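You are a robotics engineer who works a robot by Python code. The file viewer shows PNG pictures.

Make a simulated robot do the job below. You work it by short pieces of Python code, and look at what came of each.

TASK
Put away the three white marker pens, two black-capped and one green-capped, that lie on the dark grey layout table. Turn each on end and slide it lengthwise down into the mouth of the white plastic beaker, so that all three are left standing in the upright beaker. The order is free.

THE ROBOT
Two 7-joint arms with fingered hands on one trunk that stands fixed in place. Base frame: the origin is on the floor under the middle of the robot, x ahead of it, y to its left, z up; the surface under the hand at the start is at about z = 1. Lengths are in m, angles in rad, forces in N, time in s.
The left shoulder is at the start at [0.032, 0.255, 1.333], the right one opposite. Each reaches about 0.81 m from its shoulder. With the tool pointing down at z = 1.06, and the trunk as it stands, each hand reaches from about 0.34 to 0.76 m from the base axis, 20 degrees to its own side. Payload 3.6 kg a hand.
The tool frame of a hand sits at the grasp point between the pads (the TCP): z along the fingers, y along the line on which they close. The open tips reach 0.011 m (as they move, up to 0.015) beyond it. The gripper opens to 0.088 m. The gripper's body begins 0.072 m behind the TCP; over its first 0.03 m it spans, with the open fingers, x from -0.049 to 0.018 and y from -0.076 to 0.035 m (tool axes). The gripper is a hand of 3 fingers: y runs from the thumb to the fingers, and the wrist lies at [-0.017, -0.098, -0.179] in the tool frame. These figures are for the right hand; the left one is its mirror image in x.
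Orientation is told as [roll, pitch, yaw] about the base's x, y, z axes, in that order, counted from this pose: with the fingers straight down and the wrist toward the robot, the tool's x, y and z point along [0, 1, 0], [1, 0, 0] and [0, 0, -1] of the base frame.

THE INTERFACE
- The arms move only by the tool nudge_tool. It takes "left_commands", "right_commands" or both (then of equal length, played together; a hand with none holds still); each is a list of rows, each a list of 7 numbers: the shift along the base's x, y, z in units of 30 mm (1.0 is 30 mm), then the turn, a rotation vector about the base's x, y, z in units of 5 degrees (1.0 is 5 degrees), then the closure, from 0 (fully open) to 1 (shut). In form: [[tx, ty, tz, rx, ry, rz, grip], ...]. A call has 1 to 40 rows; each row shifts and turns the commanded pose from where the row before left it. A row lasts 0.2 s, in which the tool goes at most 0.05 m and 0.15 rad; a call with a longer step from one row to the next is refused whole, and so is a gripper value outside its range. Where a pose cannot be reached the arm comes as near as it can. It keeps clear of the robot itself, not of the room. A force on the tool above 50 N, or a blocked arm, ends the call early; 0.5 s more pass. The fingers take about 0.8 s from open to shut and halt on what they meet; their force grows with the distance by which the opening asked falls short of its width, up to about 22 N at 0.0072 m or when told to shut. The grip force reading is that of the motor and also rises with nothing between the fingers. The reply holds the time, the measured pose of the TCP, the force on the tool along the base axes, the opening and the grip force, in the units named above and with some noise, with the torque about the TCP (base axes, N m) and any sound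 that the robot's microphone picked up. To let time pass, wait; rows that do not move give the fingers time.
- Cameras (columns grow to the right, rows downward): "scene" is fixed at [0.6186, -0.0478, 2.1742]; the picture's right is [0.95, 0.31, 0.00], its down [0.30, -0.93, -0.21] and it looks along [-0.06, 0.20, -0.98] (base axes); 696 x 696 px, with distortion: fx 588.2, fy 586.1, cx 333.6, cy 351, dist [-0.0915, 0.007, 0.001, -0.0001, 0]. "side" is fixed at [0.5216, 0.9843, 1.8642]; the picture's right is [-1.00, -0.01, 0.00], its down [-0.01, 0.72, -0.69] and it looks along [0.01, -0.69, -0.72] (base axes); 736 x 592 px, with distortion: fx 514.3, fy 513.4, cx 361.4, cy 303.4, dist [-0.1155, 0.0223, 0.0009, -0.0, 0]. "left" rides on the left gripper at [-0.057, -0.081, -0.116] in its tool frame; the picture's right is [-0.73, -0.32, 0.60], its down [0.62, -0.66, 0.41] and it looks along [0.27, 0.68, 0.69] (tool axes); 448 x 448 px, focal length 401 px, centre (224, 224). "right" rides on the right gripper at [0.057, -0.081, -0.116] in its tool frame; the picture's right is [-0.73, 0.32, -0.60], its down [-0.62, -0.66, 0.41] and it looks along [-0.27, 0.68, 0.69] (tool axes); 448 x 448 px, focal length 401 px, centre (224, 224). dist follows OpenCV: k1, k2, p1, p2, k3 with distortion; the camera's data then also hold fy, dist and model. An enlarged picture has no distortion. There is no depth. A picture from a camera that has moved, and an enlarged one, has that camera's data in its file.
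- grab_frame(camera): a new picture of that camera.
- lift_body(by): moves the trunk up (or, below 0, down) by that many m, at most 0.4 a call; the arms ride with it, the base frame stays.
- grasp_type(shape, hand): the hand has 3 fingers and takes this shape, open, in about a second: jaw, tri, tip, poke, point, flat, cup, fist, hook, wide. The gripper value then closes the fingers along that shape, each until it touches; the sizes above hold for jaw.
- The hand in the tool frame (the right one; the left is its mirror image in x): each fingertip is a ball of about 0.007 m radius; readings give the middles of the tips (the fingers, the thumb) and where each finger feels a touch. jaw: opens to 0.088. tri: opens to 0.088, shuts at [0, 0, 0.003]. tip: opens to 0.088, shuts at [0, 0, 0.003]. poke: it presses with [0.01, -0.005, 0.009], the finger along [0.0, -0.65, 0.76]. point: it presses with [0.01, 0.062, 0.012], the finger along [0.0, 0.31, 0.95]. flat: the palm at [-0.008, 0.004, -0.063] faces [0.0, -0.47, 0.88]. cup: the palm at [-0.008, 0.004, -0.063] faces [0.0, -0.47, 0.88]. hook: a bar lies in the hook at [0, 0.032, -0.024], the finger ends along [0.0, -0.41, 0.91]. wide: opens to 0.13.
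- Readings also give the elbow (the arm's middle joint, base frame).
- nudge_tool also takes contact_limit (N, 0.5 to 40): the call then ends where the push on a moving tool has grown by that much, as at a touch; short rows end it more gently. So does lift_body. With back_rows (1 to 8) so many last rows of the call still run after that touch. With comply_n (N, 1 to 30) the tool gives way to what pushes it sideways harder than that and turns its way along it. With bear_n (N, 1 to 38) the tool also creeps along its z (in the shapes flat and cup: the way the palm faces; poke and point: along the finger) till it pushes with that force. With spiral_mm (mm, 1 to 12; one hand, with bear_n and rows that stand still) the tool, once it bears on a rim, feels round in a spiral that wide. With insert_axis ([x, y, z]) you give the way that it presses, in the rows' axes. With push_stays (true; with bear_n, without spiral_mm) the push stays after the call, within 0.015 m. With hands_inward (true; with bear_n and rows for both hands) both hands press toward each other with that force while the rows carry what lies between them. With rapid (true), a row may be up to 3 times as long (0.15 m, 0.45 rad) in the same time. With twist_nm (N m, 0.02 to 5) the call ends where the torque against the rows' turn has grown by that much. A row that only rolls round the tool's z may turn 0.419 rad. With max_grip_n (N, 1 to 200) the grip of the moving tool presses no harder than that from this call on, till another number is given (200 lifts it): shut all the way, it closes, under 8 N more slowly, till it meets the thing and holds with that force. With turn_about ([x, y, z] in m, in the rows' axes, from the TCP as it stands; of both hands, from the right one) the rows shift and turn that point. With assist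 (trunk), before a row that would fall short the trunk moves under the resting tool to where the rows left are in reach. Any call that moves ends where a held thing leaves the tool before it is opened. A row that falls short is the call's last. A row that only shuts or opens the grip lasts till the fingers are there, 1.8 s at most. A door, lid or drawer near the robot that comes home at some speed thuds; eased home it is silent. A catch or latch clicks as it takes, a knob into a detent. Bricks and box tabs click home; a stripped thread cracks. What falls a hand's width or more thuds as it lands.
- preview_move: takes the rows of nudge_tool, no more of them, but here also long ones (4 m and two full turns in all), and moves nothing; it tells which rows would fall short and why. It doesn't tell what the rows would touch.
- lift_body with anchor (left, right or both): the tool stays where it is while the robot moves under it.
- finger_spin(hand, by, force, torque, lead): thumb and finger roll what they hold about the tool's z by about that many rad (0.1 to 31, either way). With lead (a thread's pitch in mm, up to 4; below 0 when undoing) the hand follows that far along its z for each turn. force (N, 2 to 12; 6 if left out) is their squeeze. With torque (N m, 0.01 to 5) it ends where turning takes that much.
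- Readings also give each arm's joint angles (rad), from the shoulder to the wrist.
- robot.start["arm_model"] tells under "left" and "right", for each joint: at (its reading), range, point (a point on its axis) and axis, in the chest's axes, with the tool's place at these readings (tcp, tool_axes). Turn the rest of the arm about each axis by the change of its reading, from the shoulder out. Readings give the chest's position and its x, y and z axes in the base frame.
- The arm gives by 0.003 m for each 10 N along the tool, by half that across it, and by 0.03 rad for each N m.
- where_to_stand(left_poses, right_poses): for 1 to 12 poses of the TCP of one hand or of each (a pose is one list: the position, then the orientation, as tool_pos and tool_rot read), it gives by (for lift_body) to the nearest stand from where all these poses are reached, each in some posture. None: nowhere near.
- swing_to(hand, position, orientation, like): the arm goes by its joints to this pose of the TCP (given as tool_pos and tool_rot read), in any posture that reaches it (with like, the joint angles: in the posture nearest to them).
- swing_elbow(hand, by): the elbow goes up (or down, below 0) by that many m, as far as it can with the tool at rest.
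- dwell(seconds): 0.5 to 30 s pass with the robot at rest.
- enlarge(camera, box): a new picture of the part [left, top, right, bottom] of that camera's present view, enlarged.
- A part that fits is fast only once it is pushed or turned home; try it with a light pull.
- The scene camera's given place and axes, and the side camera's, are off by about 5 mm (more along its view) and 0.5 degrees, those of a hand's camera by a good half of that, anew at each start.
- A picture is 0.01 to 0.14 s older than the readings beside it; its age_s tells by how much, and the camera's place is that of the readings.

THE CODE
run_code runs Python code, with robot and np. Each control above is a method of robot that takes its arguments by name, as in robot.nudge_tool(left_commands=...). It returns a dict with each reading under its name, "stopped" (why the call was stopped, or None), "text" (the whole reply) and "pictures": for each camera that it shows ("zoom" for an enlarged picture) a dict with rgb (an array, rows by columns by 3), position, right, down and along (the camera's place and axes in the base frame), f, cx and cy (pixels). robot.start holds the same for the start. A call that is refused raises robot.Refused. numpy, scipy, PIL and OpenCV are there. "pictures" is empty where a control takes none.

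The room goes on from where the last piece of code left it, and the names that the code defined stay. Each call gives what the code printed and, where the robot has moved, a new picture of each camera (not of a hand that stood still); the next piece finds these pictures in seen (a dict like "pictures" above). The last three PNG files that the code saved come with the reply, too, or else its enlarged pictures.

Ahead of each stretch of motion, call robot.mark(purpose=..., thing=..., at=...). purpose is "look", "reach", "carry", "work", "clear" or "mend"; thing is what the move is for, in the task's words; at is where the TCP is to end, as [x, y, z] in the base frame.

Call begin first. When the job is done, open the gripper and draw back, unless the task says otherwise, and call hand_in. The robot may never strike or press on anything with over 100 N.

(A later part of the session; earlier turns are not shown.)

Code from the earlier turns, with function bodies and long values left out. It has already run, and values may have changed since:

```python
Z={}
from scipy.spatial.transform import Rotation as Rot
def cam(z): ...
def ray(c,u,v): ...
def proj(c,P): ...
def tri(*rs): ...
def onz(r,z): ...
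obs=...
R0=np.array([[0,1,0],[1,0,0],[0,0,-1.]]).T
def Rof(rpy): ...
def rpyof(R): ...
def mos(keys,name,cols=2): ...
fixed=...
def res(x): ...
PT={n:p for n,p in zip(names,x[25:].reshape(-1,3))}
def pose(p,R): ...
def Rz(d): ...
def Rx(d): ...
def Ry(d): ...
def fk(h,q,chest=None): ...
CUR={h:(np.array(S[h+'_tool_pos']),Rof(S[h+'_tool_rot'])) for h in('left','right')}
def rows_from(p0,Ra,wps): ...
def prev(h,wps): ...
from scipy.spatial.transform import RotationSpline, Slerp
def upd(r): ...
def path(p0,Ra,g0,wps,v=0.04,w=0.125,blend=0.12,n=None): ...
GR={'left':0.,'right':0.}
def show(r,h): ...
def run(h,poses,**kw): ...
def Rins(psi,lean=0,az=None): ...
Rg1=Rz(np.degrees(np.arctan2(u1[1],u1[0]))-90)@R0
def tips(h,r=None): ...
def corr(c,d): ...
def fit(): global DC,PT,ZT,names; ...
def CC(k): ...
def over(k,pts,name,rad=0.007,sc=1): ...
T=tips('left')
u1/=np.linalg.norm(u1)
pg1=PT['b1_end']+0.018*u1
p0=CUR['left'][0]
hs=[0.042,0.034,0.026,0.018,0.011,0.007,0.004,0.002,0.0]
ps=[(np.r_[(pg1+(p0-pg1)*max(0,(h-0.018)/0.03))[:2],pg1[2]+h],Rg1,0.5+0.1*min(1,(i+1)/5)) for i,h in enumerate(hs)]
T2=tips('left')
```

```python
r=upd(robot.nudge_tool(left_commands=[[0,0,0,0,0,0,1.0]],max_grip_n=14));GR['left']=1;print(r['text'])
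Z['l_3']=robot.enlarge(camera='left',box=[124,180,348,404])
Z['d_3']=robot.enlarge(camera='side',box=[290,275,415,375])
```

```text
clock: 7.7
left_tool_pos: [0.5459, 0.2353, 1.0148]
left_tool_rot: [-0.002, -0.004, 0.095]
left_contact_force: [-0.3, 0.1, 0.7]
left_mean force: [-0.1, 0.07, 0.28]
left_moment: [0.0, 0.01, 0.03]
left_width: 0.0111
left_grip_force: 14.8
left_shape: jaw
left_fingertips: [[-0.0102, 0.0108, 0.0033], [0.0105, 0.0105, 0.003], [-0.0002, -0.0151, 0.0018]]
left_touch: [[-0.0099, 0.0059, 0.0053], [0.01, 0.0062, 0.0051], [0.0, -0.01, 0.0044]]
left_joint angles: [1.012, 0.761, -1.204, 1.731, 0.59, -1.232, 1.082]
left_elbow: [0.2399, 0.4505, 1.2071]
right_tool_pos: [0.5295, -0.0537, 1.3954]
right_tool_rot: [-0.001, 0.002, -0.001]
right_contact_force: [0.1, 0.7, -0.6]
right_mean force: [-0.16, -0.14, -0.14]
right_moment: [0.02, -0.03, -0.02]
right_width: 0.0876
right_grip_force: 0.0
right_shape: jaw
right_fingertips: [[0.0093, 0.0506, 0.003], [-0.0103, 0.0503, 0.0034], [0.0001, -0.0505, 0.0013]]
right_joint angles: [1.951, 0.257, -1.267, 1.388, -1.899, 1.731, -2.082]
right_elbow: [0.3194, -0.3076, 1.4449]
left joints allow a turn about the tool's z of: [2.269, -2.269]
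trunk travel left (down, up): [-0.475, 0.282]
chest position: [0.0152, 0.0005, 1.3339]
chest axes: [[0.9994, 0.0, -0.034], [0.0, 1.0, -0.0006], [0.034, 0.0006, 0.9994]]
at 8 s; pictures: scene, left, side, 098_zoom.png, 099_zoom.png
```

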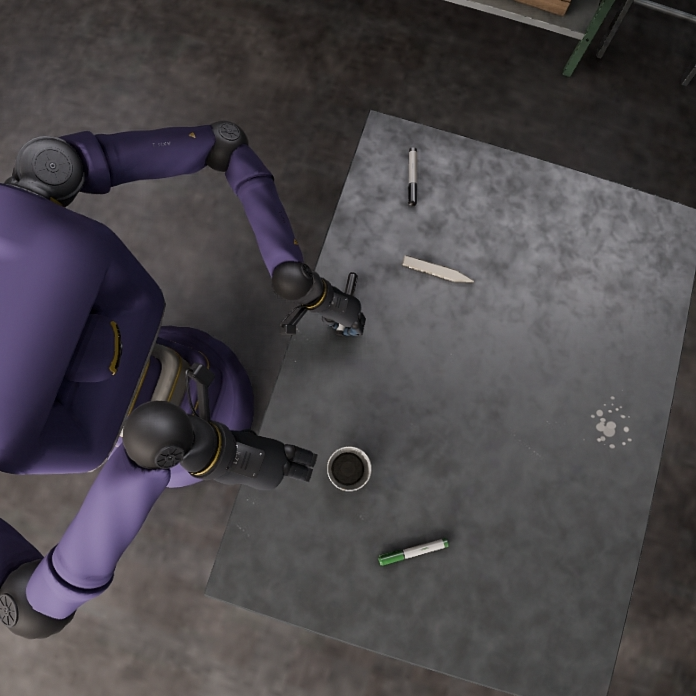

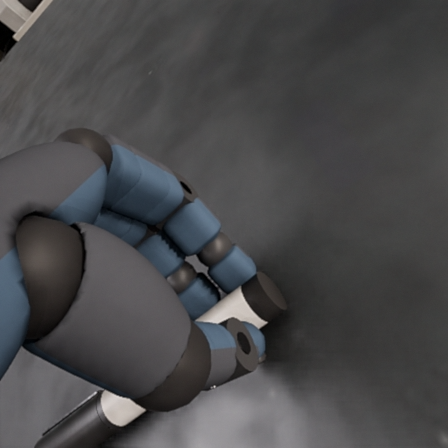

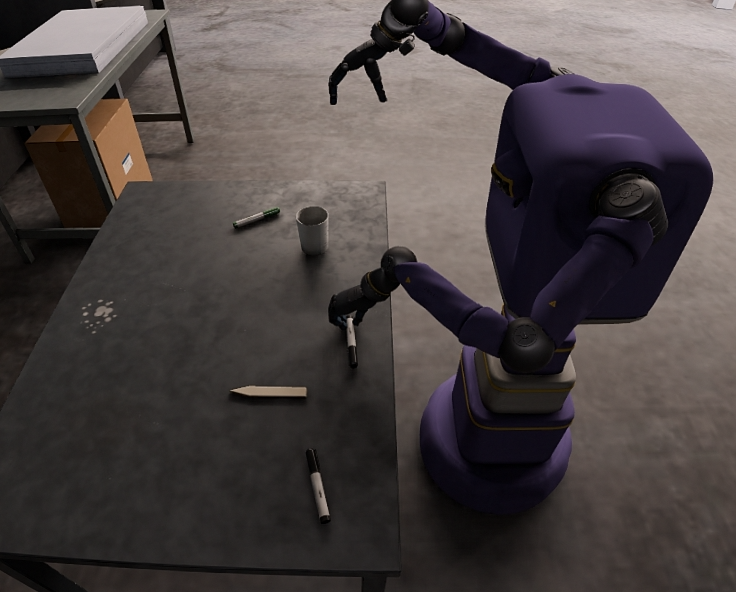

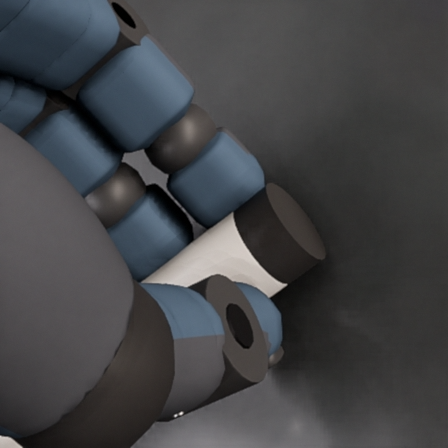

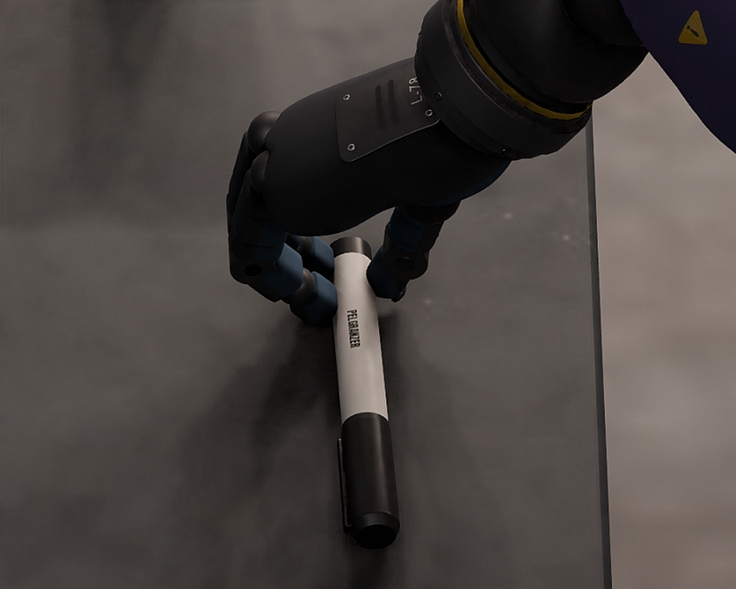

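```python
def totool(h,P): return CUR[h][1].T@(np.array(P)-CUR[h][0])
def fromtool(h,P): return CUR[h][0]+CUR[h][1]@np.array(P)
T3=tips('left')
o,d=ray(CC('l_3'),297,221)
for zz in(0.0,0.003,0.006,0.009):
    ot,dt=totool('left',o),CUR['left'][1].T@d
    P=ot+dt*(zz-ot[2])/dt[2];print(zz,P,proj(CC('d_3'),fromtool('left',P)))
over('l_3',T3,'a.png',sc=2)
Z['d_4']=robot.enlarge(camera='side',box=[320,297,380,345])
Z['s_4']=robot.enlarge(camera='scene',box=[310,285,380,355])
over('d_4',T3,'b.png');over('s_4',T3,'c.png')
```

```text
0.0 [-0.0189 -0.0043  0.    ] [352.1328 242.1834]
0.003 [-0.0179 -0.0024  0.003 ] [347.36 249.72]
0.006 [-0.0169 -0.0005  0.006 ] [342.5984 257.2387]
0.009 [-0.0159  0.0014  0.009 ] [337.8481 264.7397]
at 8 s; pictures: a.png, b.png, c.png
```

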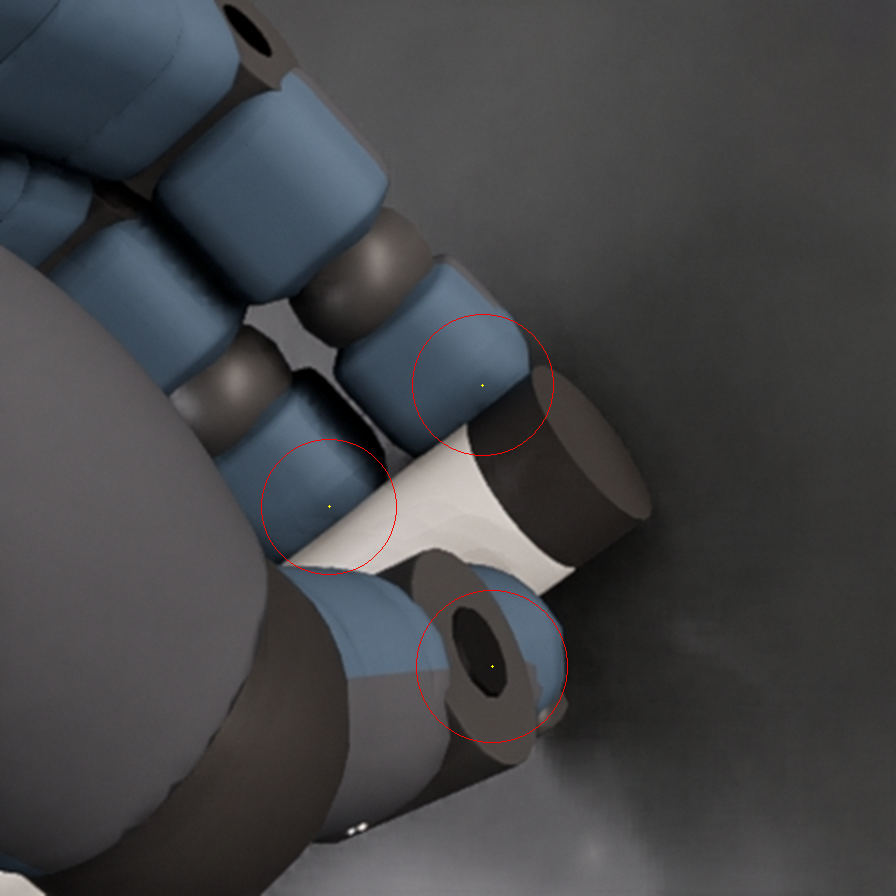

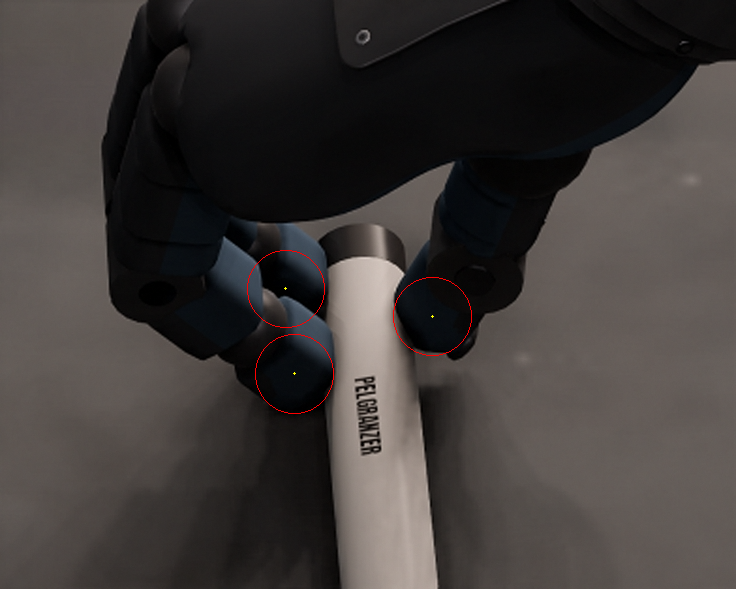

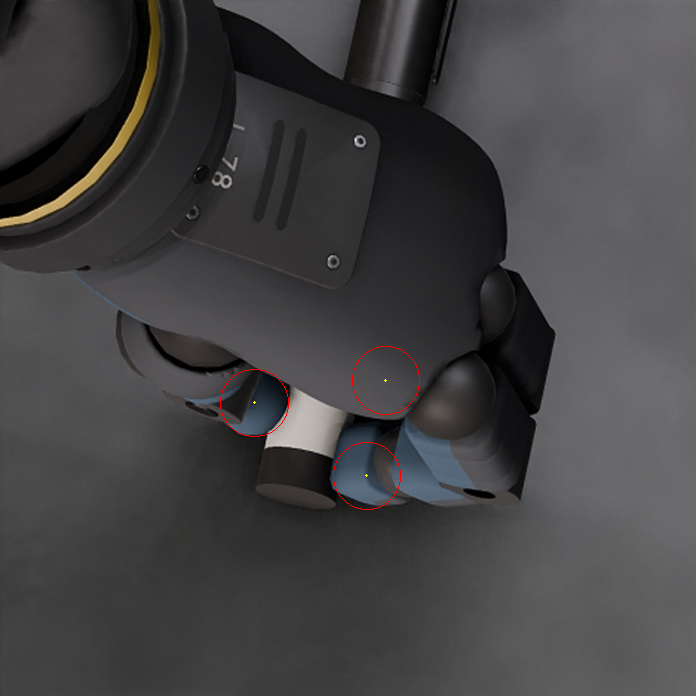

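```python
BC=PT['rim'].copy()
tip1=np.array([0.1165,-0.002,0.004])
Ri1=Rins(-70,10,-70);e1=Rz(-70)@[1,0,0]
def slerp(Ra,Rb,f): return Slerp([0,1],Rot.from_matrix([Ra,Rb]))(f).as_matrix()
pa=np.r_[BC[:2],BC[2]+0.022]+0.010*e1-Ri1@tip1
p0,Ra=CUR['left']
mid=p0+(pa-p0)*0.6;mid[2]=pa[2]-0.005
ps=path(p0,Ra,1,[(p0+[0,0,0.05],Ra,1),(mid,slerp(Ra,Ri1,0.7),1),(pa,Ri1,1)],v=0.035,w=0.12)
for p,R,g in ps:
    t=p+R@tip1;print(p,t,round(np.linalg.norm((t-BC)[:2]),3))
pv=robot.preview_move(left_commands=rows_from(p0,Ra,ps))['text'];print(pv)
if pv.startswith('every'):
    robot.mark(purpose='carry',thing='near black-capped marker pen',at=[float(a) for a in pa-[0,0,0.112]])
    r=run('left',ps)
    Z['s_5']=robot.enlarge(camera='scene',box=[290,400,410,520])
    Z['d_5']=robot.enlarge(camera='side',box=[230,125,400,261])
    Z['r_5']=robot.enlarge(camera='right',box=[0,150,220,370])
```

```text
[0.5459 0.2352 1.0246] [0.5329 0.3509 1.0203] 0.4
[0.5465 0.2337 1.0474] [0.5333 0.3494 1.0421] 0.399
[0.5501 0.2235 1.0735] [0.5361 0.3387 1.0618] 0.388
[0.5567 0.2049 1.094 ] [0.5413 0.318  1.0703] 0.366
[0.5639 0.1847 1.1134] [0.5474 0.2943 1.0772] 0.342
[0.5711 0.1645 1.1328] [0.5538 0.2692 1.0845] 0.316
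[0.5783 0.1443 1.1522] [0.5607 0.2428 1.0923] 0.289
[0.5855 0.1241 1.1716] [0.5679 0.2151 1.1009] 0.26
[0.5927 0.1039 1.191 ] [0.5755 0.1864 1.1104] 0.23
[0.6    0.0836 1.2103] [0.5835 0.1565 1.1208] 0.2
[0.6077 0.0618 1.227 ] [0.5924 0.1243 1.1297] 0.166
[0.6174 0.0346 1.2347] [0.6036 0.0859 1.1309] 0.126
[0.6284 0.0039 1.2366] [0.6163 0.0435 1.1276] 0.082
[ 0.6394 -0.0272  1.238 ] [0.6295 0.0002 1.1251] 0.037
[ 0.6474 -0.0495  1.2389] [ 0.6392 -0.0311  1.1241] 0.004
[ 0.6507 -0.0588  1.2393] [ 0.6433 -0.0442  1.1239] 0.01
every row is in reach
left fingertips at the last pose, as now bent (base frame): [[0.662, -0.06, 1.248], [0.661, -0.056, 1.228], [0.637, -0.066, 1.239]]
stopped: stopped in row 8 (left hand): the held thing left the tool; the commanded pose is now the measured one t 9.7
  left tool_pos [0.5733, 0.1578, 1.1402]
  left tool_rot [-0.419, -0.03, 0.165]
  left contact_force [-0.9, -0.6, -0.4]
  left width 0.0
  left grip_force 6.2
  left fingertips [[-0.0106, 0.0041, 0.0031], [0.0096, 0.0048, 0.0027], [0.0004, -0.0074, 0.0033]]
  left joint angles [1.1, 0.686, -1.0, 1.777, 0.78, -1.218, 1.246]
  left elbow [0.2633, 0.433, 1.2244]
at 10 s; pictures: scene, left, side, 105_zoom.png, 106_zoom.png, 107_zoom.png
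```

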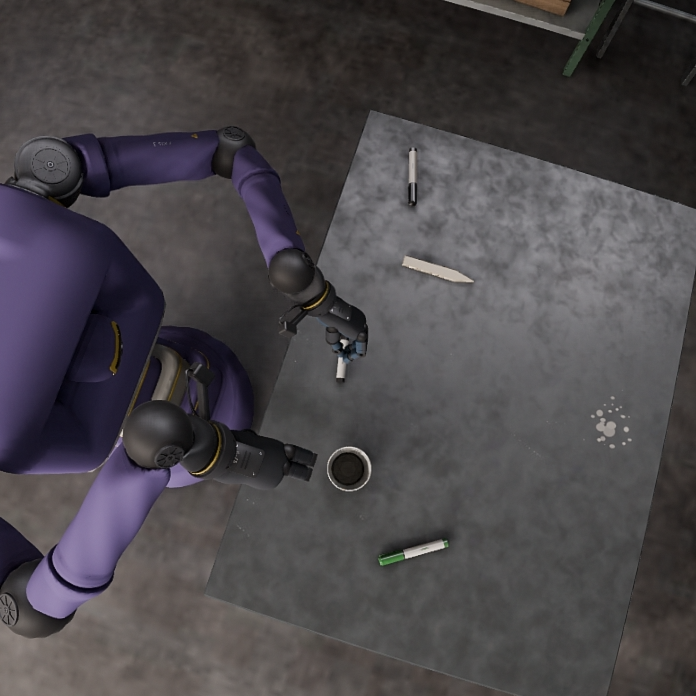

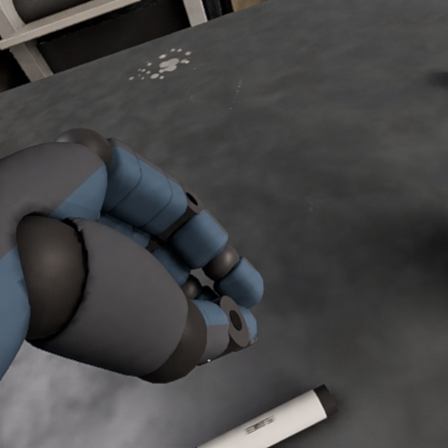

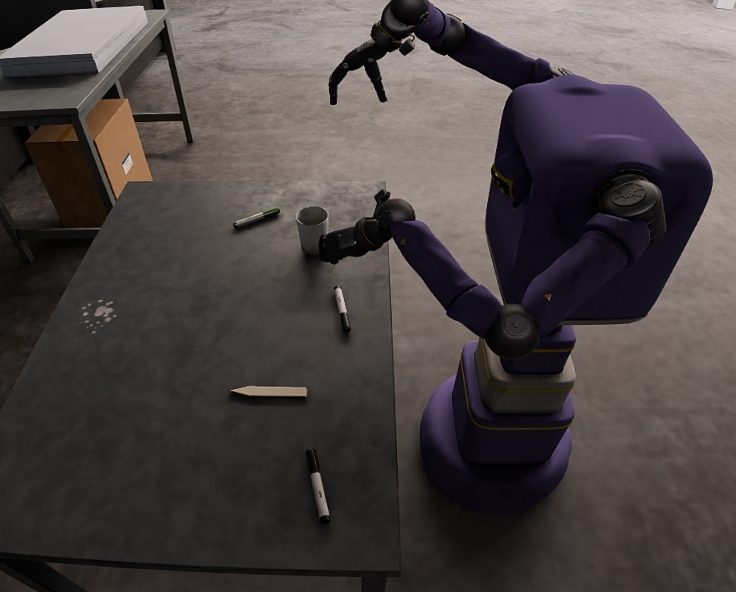

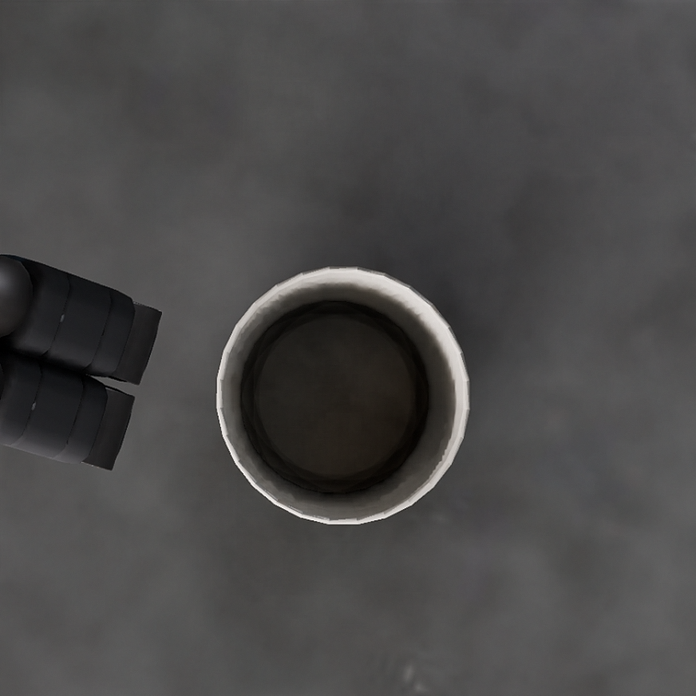

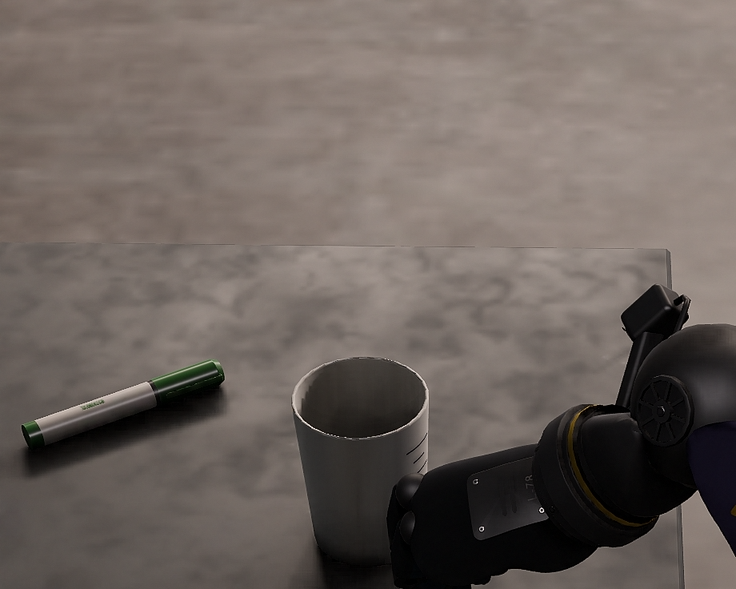

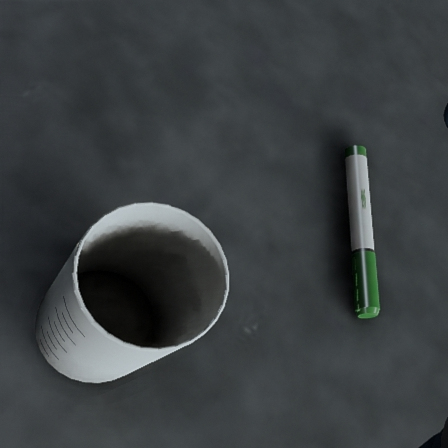

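```python
print(r['text'][:900])
P,e=tri(ray(CC('s_4'),295,497),ray(CC('d_4'),363,256));print('end while held',P,e,'index tip',T3[0])
Z['s_6']=robot.enlarge(camera='scene',box=[295,300,395,400])
Z['d_6']=robot.enlarge(camera='side',box=[292,268,392,348])
Z['l_6']=robot.enlarge(camera='left',box=[180,268,360,448])
```

```text
clock: 9.7
left_tool_pos: [0.5733, 0.1578, 1.1402]
left_tool_rot: [-0.419, -0.03, 0.165]
left_contact_force: [-0.9, -0.6, -0.4]
left_moment: [0.01, 0.01, -0.01]
left_width: 0.0
left_grip_force: 6.2
left_shape: jaw
left_fingertips: [[-0.0106, 0.0041, 0.0031], [0.0096, 0.0048, 0.0027], [0.0004, -0.0074, 0.0033]]
left_joint angles: [1.1, 0.686, -1.0, 1.777, 0.78, -1.218, 1.246]
left_elbow: [0.2633, 0.433, 1.2244]
right_tool_pos: [0.5293, -0.0534, 1.3955]
right_tool_rot: [-0.001, 0.002, -0.001]
right_contact_force: [-0.3, -0.9, -0.3]
right_moment: [-0.02, -0.01, 0.0]
right_width: 0.0876
right_grip_force: 0.1
right_shape: jaw
right_fingertips: [[0.0093, 0.0506, 0.003], [-0.0103, 0.0503, 0.0034], [0.0001, -0.0505, 0.0013]]
right_joint angles: [1.955, 0.257, -1.265, 1.386, -1.897, 1.735, -2.082]
right_elbow: [0.3172, -0.308, 1.4468]
left joints allow a turn about the tool's z of: [2.443, -2.443
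end while held [0.5443 0.2175 1.0108] [0.0006, 0.0006] index tip [0.5576 0.2262 1.0116]
at 10 s; pictures: 109_zoom.png, 110_zoom.png, 111_zoom.png
```

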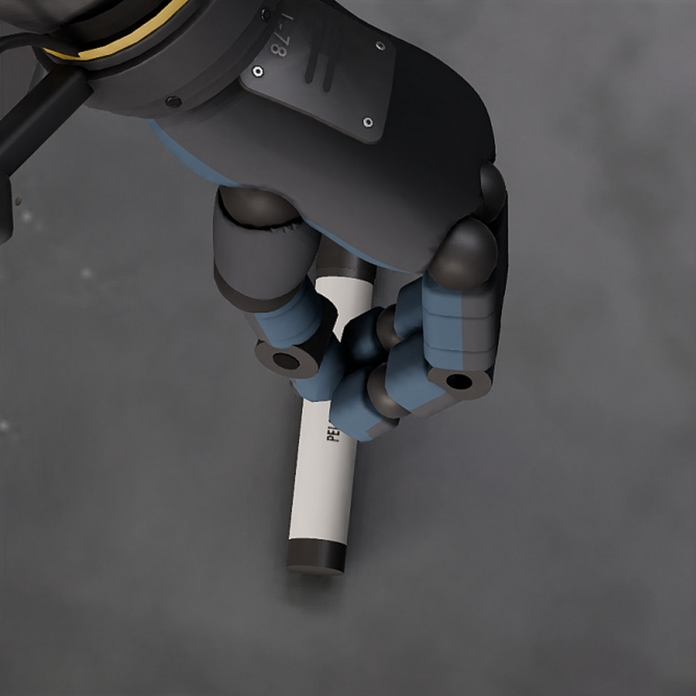

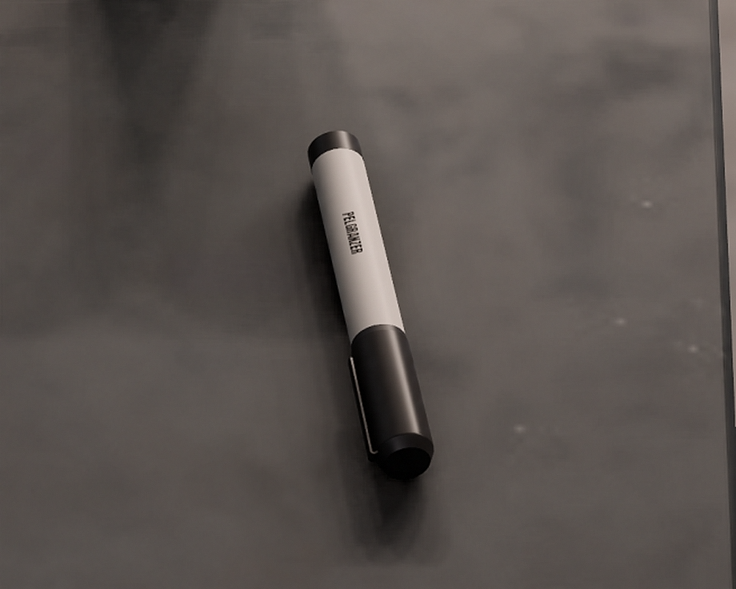

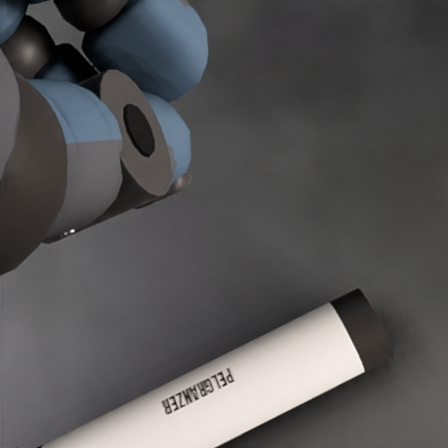

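```python
print(r['text'][900:])
Pe,e=tri(ray(CC('s_6'),315.5,567),ray(CC('d_6'),333,146),ray(CC('l_6'),378,326));print(Pe,e)
Pc=onz(ray(CC('d_6'),406,463),Pe[2]);print(Pc,np.linalg.norm(Pc-Pe))
Pm=onz(ray(CC('s_6'),346,289),Pe[2]);print(Pm)
for a in(Pc,Pm): print(np.degrees(np.arctan2(*(a-Pe)[1::-1])))
# barrel diameters
for k,(a,b) in {'s_6':((289,538),(347,543)),'s_g':((272,328),(287,387)),'s_b2':((317,400),(371,400))}.items():
    print(k,np.linalg.norm(onz(ray(CC(k),*a),1.01)-onz(ray(CC(k),*b),1.01)))
```

```text
]
trunk travel left (down, up): [-0.474, 0.283]
chest position: [0.0154, 0.0013, 1.3319]
chest axes: [[0.9994, 0.0, -0.0345], [0.0, 1.0, -0.0008], [0.0345, 0.0008, 0.9994]]
stopped in row 8 (left hand): the held thing left the tool; the commanded pose is now the measured one
[0.5749 0.1252 1.0136] [0.0004, 0.0001, 0.0005]
[0.5481 0.2582 1.0136] 0.1356917151979138
[0.559  0.2069 1.0136]
101.40392827461945
101.0677128880212
s_6 0.01690461873390417
s_g 0.016457827618691127
s_b2 0.01746928131910925
at 10 s; pictures: none, as the robot has not moved
```

```python
u1=Rz(101.2)@[1,0,0];Rg1=Rz(11.2)@R0
pg1=np.r_[Pe[:2],1.012]+0.034*u1+0.001*Rg1[:,1]
robot.mark(purpose='mend',thing='near black-capped marker pen',at=[float(a) for a in pg1])
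ps=path(*CUR['left'],0.9,[(pg1+[0,0,0.05],Rg1,0.6),(pg1+[0,0,0.009],Rg1,0.6)],v=0.03,w=0.11)
r=run('left',ps)
ps=[(np.r_[pg1[:2],z],Rg1,0.6) for z in np.arange(1.018,1.0055,-0.001)]
r=run('left',ps,contact_limit=2);print(r['text'][:600])
Z['l_7']=robot.enlarge(camera='left',box=[124,170,348,394])
Z['d_7']=robot.enlarge(camera='side',box=[292,258,392,338])
```

```text
stopped: None t 11.7
  left tool_pos [0.5695, 0.1582, 1.0181]
  left tool_rot [-0.003, 0.001, 0.196]
  left contact_force [0.1, 0.3, 0.0]
  left width 0.0332
  left grip_force 0.0
  left fingertips [[-0.0097, 0.0249, 0.0044], [0.0102, 0.0249, 0.0032], [-0.0006, -0.0263, 0.0035]]
  left joint angles [1.082, 0.504, -1.248, 1.576, 0.518, -1.379, 1.227]
  left elbow [0.2831, 0.3807, 1.1985]
stopped: stopped in row 12 (left hand): the force on the tool changed by as much as was asked; the commanded pose now lies on the row's line, as far along as the tool got t 14.6
  left tool_pos [0.5685, 0.1578, 1.012]
  left tool_rot [0.004, -0.002, 0.193]
  left contact_force [0.7, -0.4, 1.9]
  left width 0.0339
  left grip_force 0.0
  left fingertips [[-0.0097, 0.0249, 0.0044], [0.0102, 0.0249, 0.0032], [-0.0003, -0.0254, 0.0019]]
  left joint angles [1.072, 0.499, -1.253, 1.566, 0.501, -1.368, 1.229]
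  left elbow [0.2845, 0.3796, 1.1951]
  left_touch [[-0.0115, 0.0253, 0.0123], None, None]
clock: 14.6
left_tool_pos: [0.5685, 0.1578, 1.012]
left_tool_rot: [0.004, -0.002, 0.193]
left_contact_force: [0.7, -0.4, 1.9]
left_moment: [-0.01, -0.04, -0.02]
left_width: 0.0339
left_grip_force: 0.0
left_shape: jaw
left_fingertips: [[-0.0097, 0.0249, 0.0044], [0.0102, 0.0249, 0.0032], [-0.0003, -0.0254, 0.0019]]
left_touch: [[-0.0115, 0.0253, 0.0123], -, -]
left_joint angles: [1.072, 0.499, -1.253, 1.566, 0.501, -1.368, 1.229]
left_elbow: [0.2845, 0.3796, 1.1951]
right_tool_pos: [0.5295, -0.0536, 1.3934]
right_tool_rot: [-0.001, 0.002, -0.001]
right_contact_force: [0.0, -0.3, 1.3]
right_mome
at 15 s; pictures: scene, left, side, 114_zoom.png, 115_zoom.png
```

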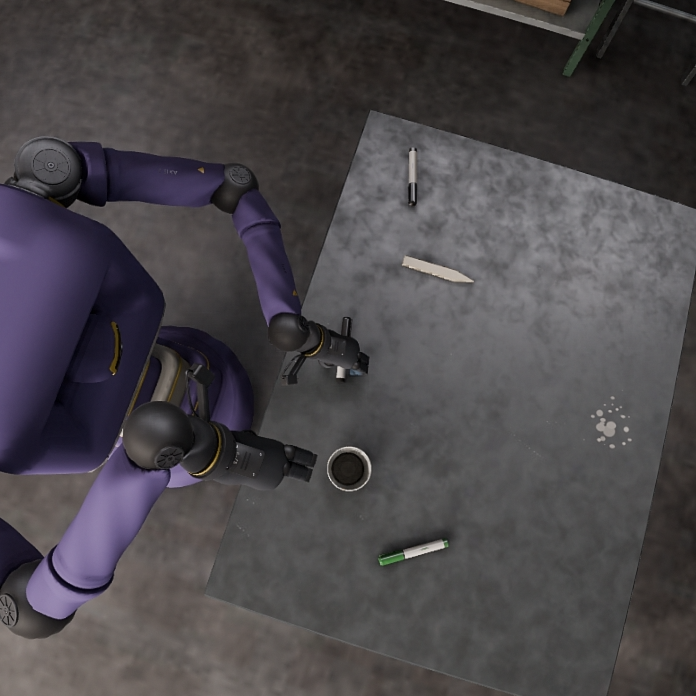

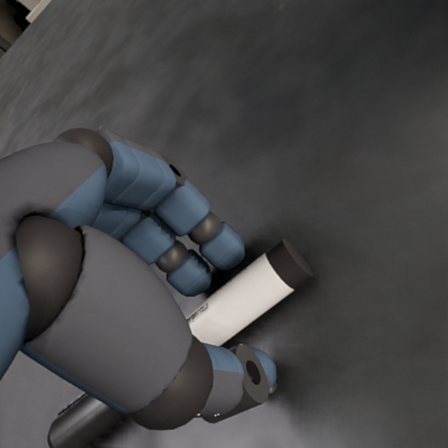

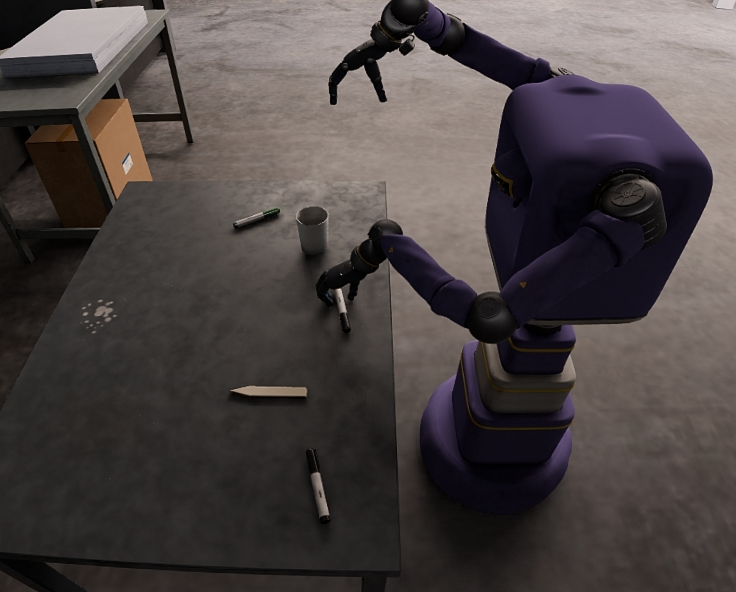

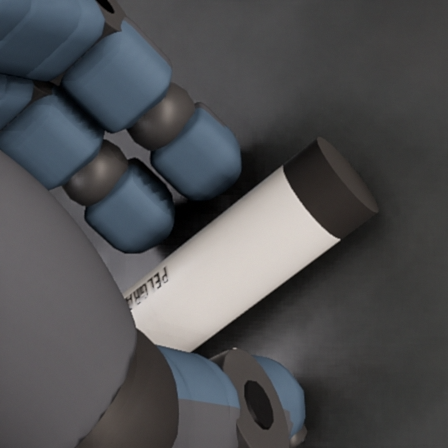

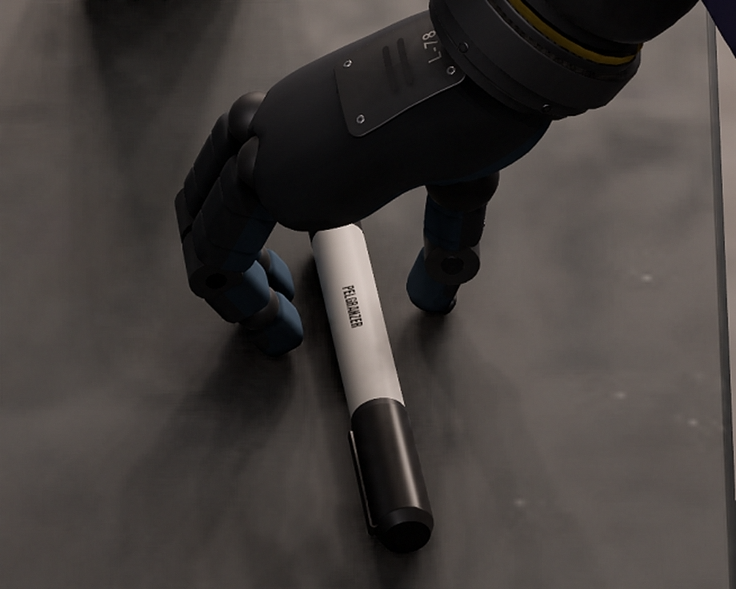

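```python
ZT=1.000
r=upd(robot.nudge_tool(left_commands=[[0,0,-0.0005/0.03,0,0,0,0.72],[0,0,-0.0005/0.03,0,0,0,0.8],[0,0,0,0,0,0,1.0]],max_grip_n=11));GR['left']=1;print(r['text'][:600])
Z['l_8']=robot.enlarge(camera='left',box=[124,170,348,394])
Z['d_8']=robot.enlarge(camera='side',box=[292,258,392,338])
```

```text
clock: 15.6
left_tool_pos: [0.5679, 0.157, 1.012]
left_tool_rot: [0.004, -0.002, 0.193]
left_contact_force: [0.5, -0.7, 0.3]
left_moment: [0.01, 0.03, -0.02]
left_width: 0.0188
left_grip_force: 10.7
left_shape: jaw
left_fingertips: [[-0.01, 0.0147, 0.0024], [0.0099, 0.0147, 0.0032], [0.0002, -0.0133, 0.001]]
left_touch: [[-0.0106, 0.0101, 0.0029], [0.0097, 0.0103, 0.0029], [0.0004, -0.0069, 0.001]]
left_joint angles: [1.07, 0.499, -1.253, 1.569, 0.501, -1.37, 1.23]
left_elbow: [0.2845, 0.3796, 1.1951]
right_tool_pos: [0.5294, -0.0536, 1.3935]
right_tool_rot: [-0.001, 0.002, -0.001]
right_conta
at 16 s; pictures: scene, left, side, 118_zoom.png, 119_zoom.png
```

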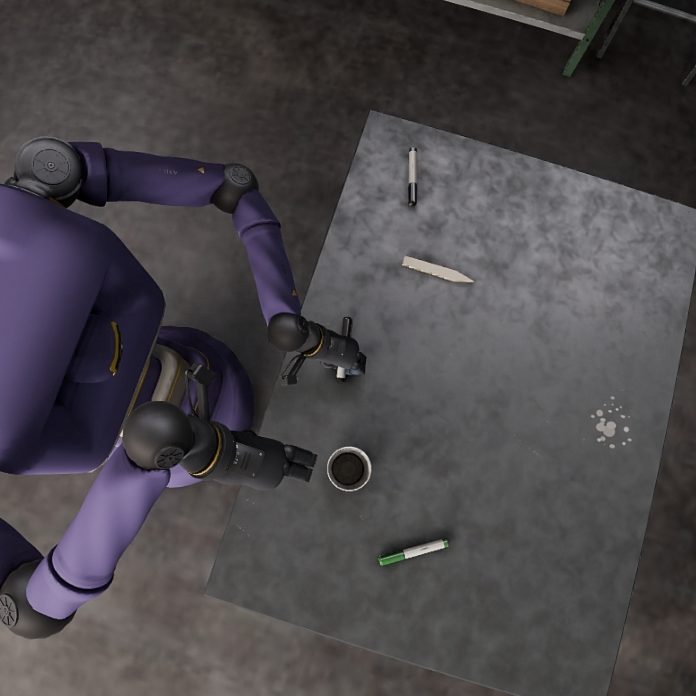

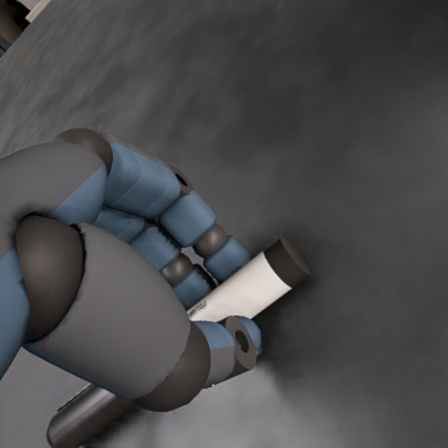

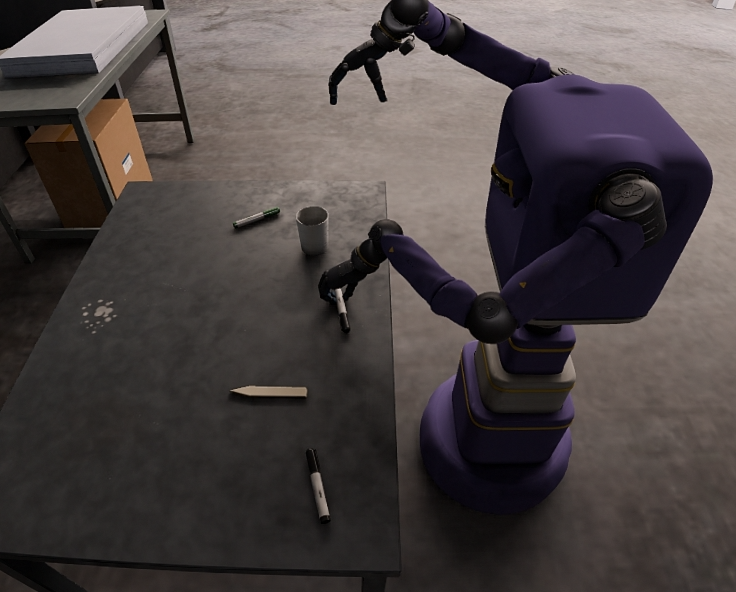

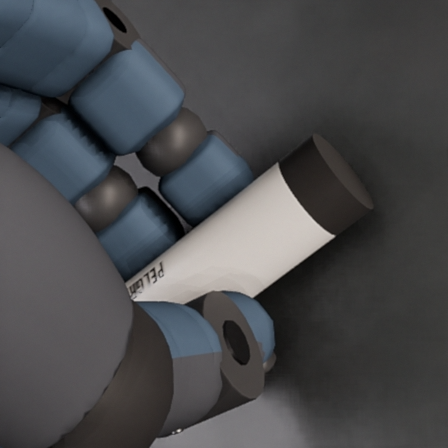

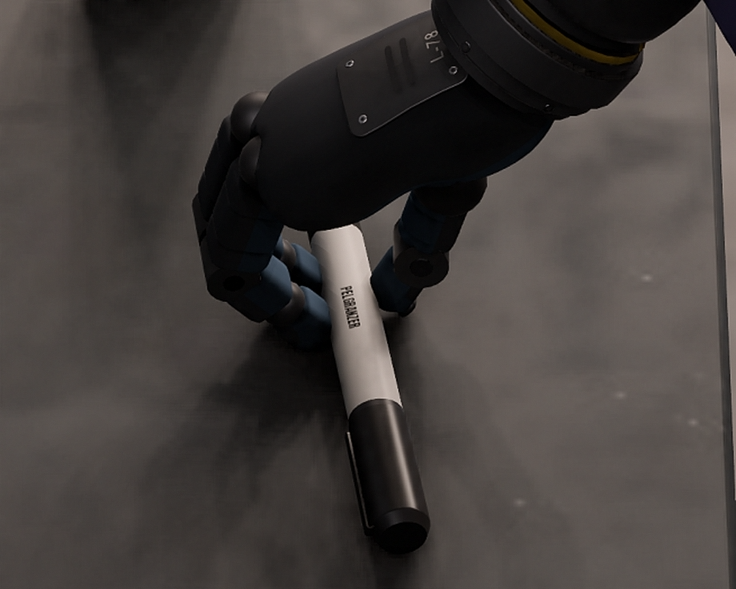

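```python
tip1=np.array([0.1005,0.0016,0.002])
pa=np.r_[BC[:2],1.100+0.022]+0.010*e1-Ri1@tip1
robot.mark(purpose='carry',thing='near black-capped marker pen',at=[float(a) for a in pa-[0,0,0.1]])
p0,Ra=CUR['left']
r=run('left',[(p0+[0,0,h],Ra,1) for h in(0.006,0.018,0.03,0.036)])
Z['l_9']=robot.enlarge(camera='left',box=[124,170,348,394])
Z['d_9']=robot.enlarge(camera='side',box=[292,248,392,328])
print(proj(CC('d_9'),fromtool('left',tip1)))
```

```text
stopped: None t 16.9
  left tool_pos [0.569, 0.1575, 1.0477]
  left tool_rot [0.004, 0.0, 0.195]
  left contact_force [-0.3, -1.0, -0.1]
  left width 0.0161
  left grip_force 11.4
  left fingertips [[-0.01, 0.0147, 0.0024], [0.0099, 0.0147, 0.0032], [-0.0008, -0.0136, 0.0026]]
  left joint angles [1.117, 0.51, -1.215, 1.616, 0.548, -1.447, 1.204]
  left elbow [0.2927, 0.3847, 1.2076]
  left_touch [[-0.0101, 0.0106, 0.0032], [0.0095, 0.0084, 0.0023], [-0.0009, -0.0068, 0.0037]]
[394.3901 532.5722]
at 17 s; pictures: scene, left, side, 122_zoom.png, 123_zoom.png
```

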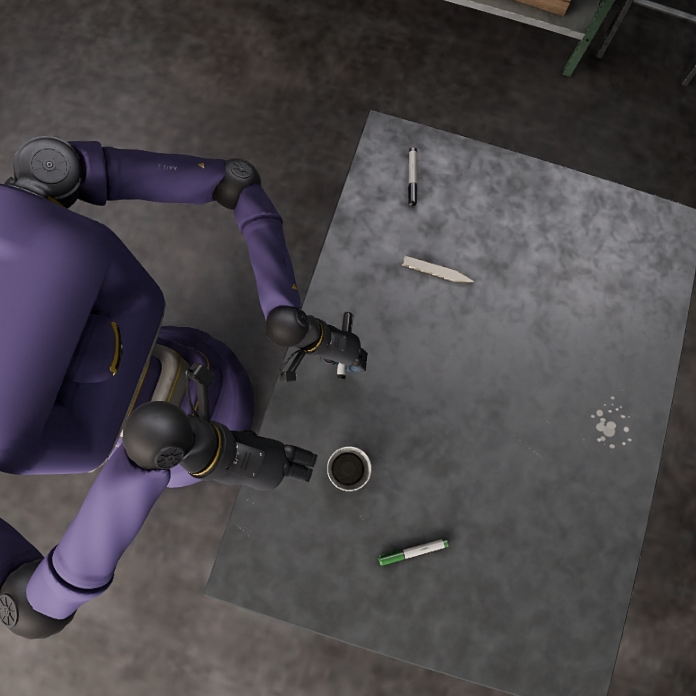

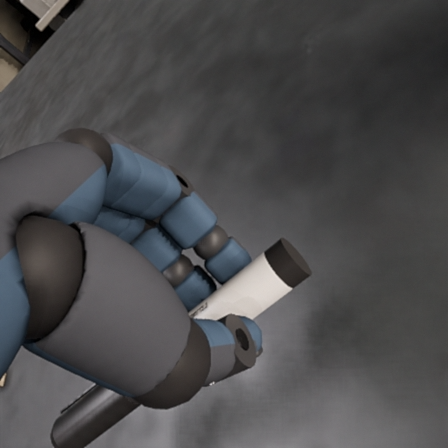

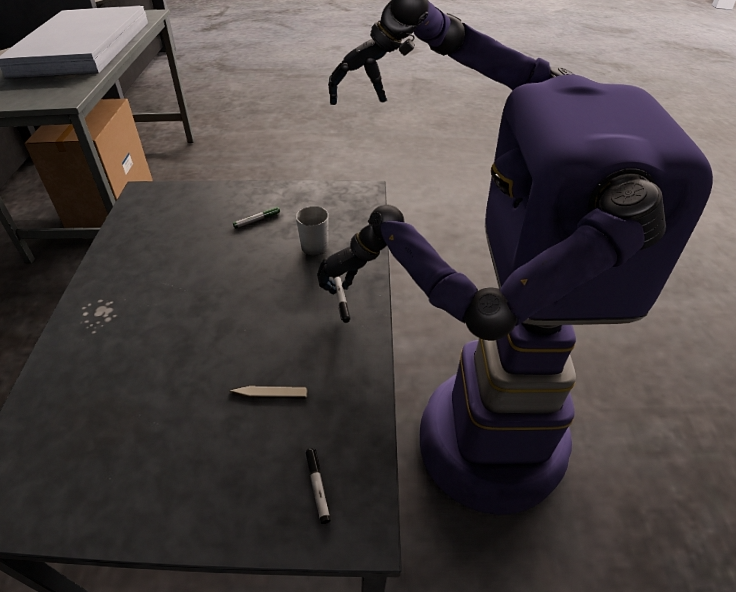

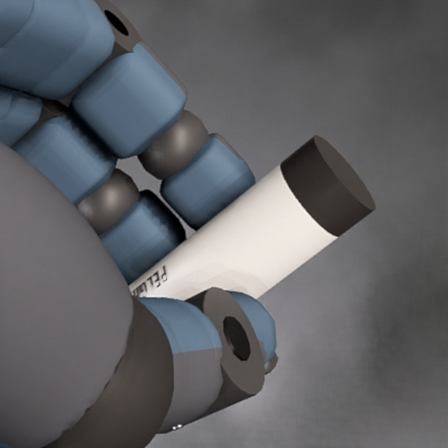

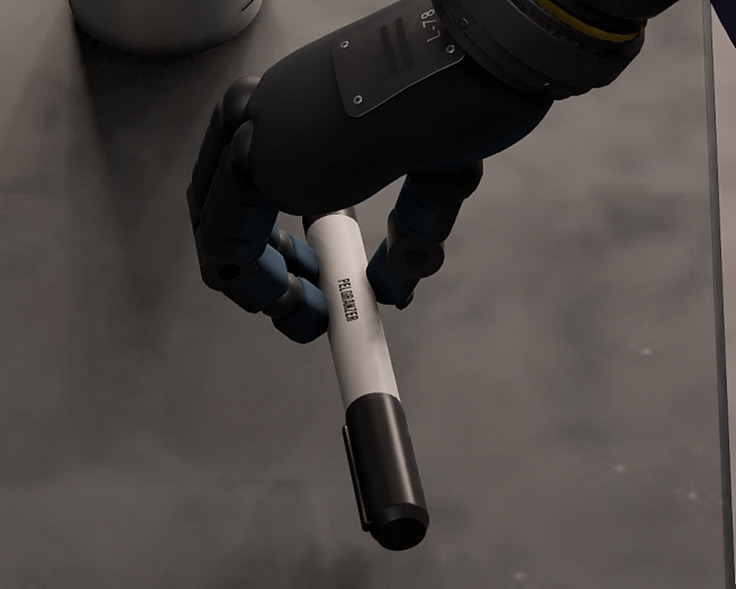

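```python
p0,Ra=CUR['left']
mid=p0+(pa-p0)*0.45;mid[2]=pa[2]-0.005
ps=path(p0,Ra,1,[(mid,slerp(Ra,Ri1,0.68),1),(pa,Ri1,1)],v=0.035,w=0.125)
ok=True
for p,R,g in ps:
    t=p+R@tip1;dd=np.linalg.norm((t-BC)[:2]);print(p,t,round(dd,3))
    if dd<0.07 and t[2]<1.115: ok=False
pv=robot.preview_move(left_commands=rows_from(p0,Ra,ps))['text'];print(pv,ok)
if ok and pv.startswith('every'):
    r=run('left',ps)
    Z['s_10']=robot.enlarge(camera='scene',box=[290,410,410,530])
    Z['d_10']=robot.enlarge(camera='side',box=[230,125,400,261])
    Z['r_10']=robot.enlarge(camera='right',box=[0,150,220,370])
```

```text
[0.5703 0.1539 1.0539] [0.5521 0.2527 1.0488] 0.301
[0.5734 0.1453 1.0687] [0.5547 0.2432 1.0553] 0.291
[0.5777 0.1334 1.0894] [0.5585 0.2289 1.0644] 0.276
[0.582  0.1214 1.11  ] [0.5628 0.2133 1.0739] 0.26
[0.5863 0.1095 1.1307] [0.5674 0.1965 1.0839] 0.242
[0.5906 0.0976 1.1513] [0.5725 0.1785 1.0945] 0.224
[0.5949 0.0856 1.1719] [0.5779 0.1595 1.1059] 0.204
[0.5992 0.0735 1.1924] [0.5837 0.1393 1.118 ] 0.183
[0.6048 0.0582 1.2096] [0.591  0.1151 1.1278] 0.158
[0.6137 0.0333 1.2169] [0.6021 0.0805 1.1289] 0.121
[0.6247 0.0029 1.2187] [0.6153 0.04   1.1257] 0.079
[ 0.6358 -0.0279  1.22  ] [ 0.6291 -0.0015  1.1232] 0.035
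[ 0.6437 -0.0501  1.2209] [ 0.6391 -0.0316  1.1222] 0.003
[ 0.6471 -0.0593  1.2213] [ 0.6433 -0.0442  1.122 ] 0.01
every row is in reach
left fingertips at the last pose, as now bent (base frame): [[0.662, -0.058, 1.23], [0.661, -0.055, 1.21], [0.635, -0.065, 1.221]] True
stopped: None t 20.8
  left tool_pos [0.6465, -0.057, 1.2213]
  left tool_rot [-1.397, -0.001, 0.354]
  left contact_force [0.0, 0.2, 0.0]
  left width 0.016
  left grip_force 11.0
  left fingertips [[-0.01, 0.0147, 0.0024], [0.0099, 0.0147, 0.0032], [-0.0008, -0.0136, 0.0026]]
  left joint angles [0.89, 0.073, -0.738, 1.386, 0.236, -0.585, 1.831]
  left elbow [0.282, 0.2582, 1.1445]
  left_touch [[-0.0097, 0.0087, 0.0027], [0.0107, 0.0087, 0.0029], [-0.0012, -0.0065, 0.0034]]
at 21 s; pictures: scene, left, side, 127_zoom.png, 128_zoom.png, 129_zoom.png
```

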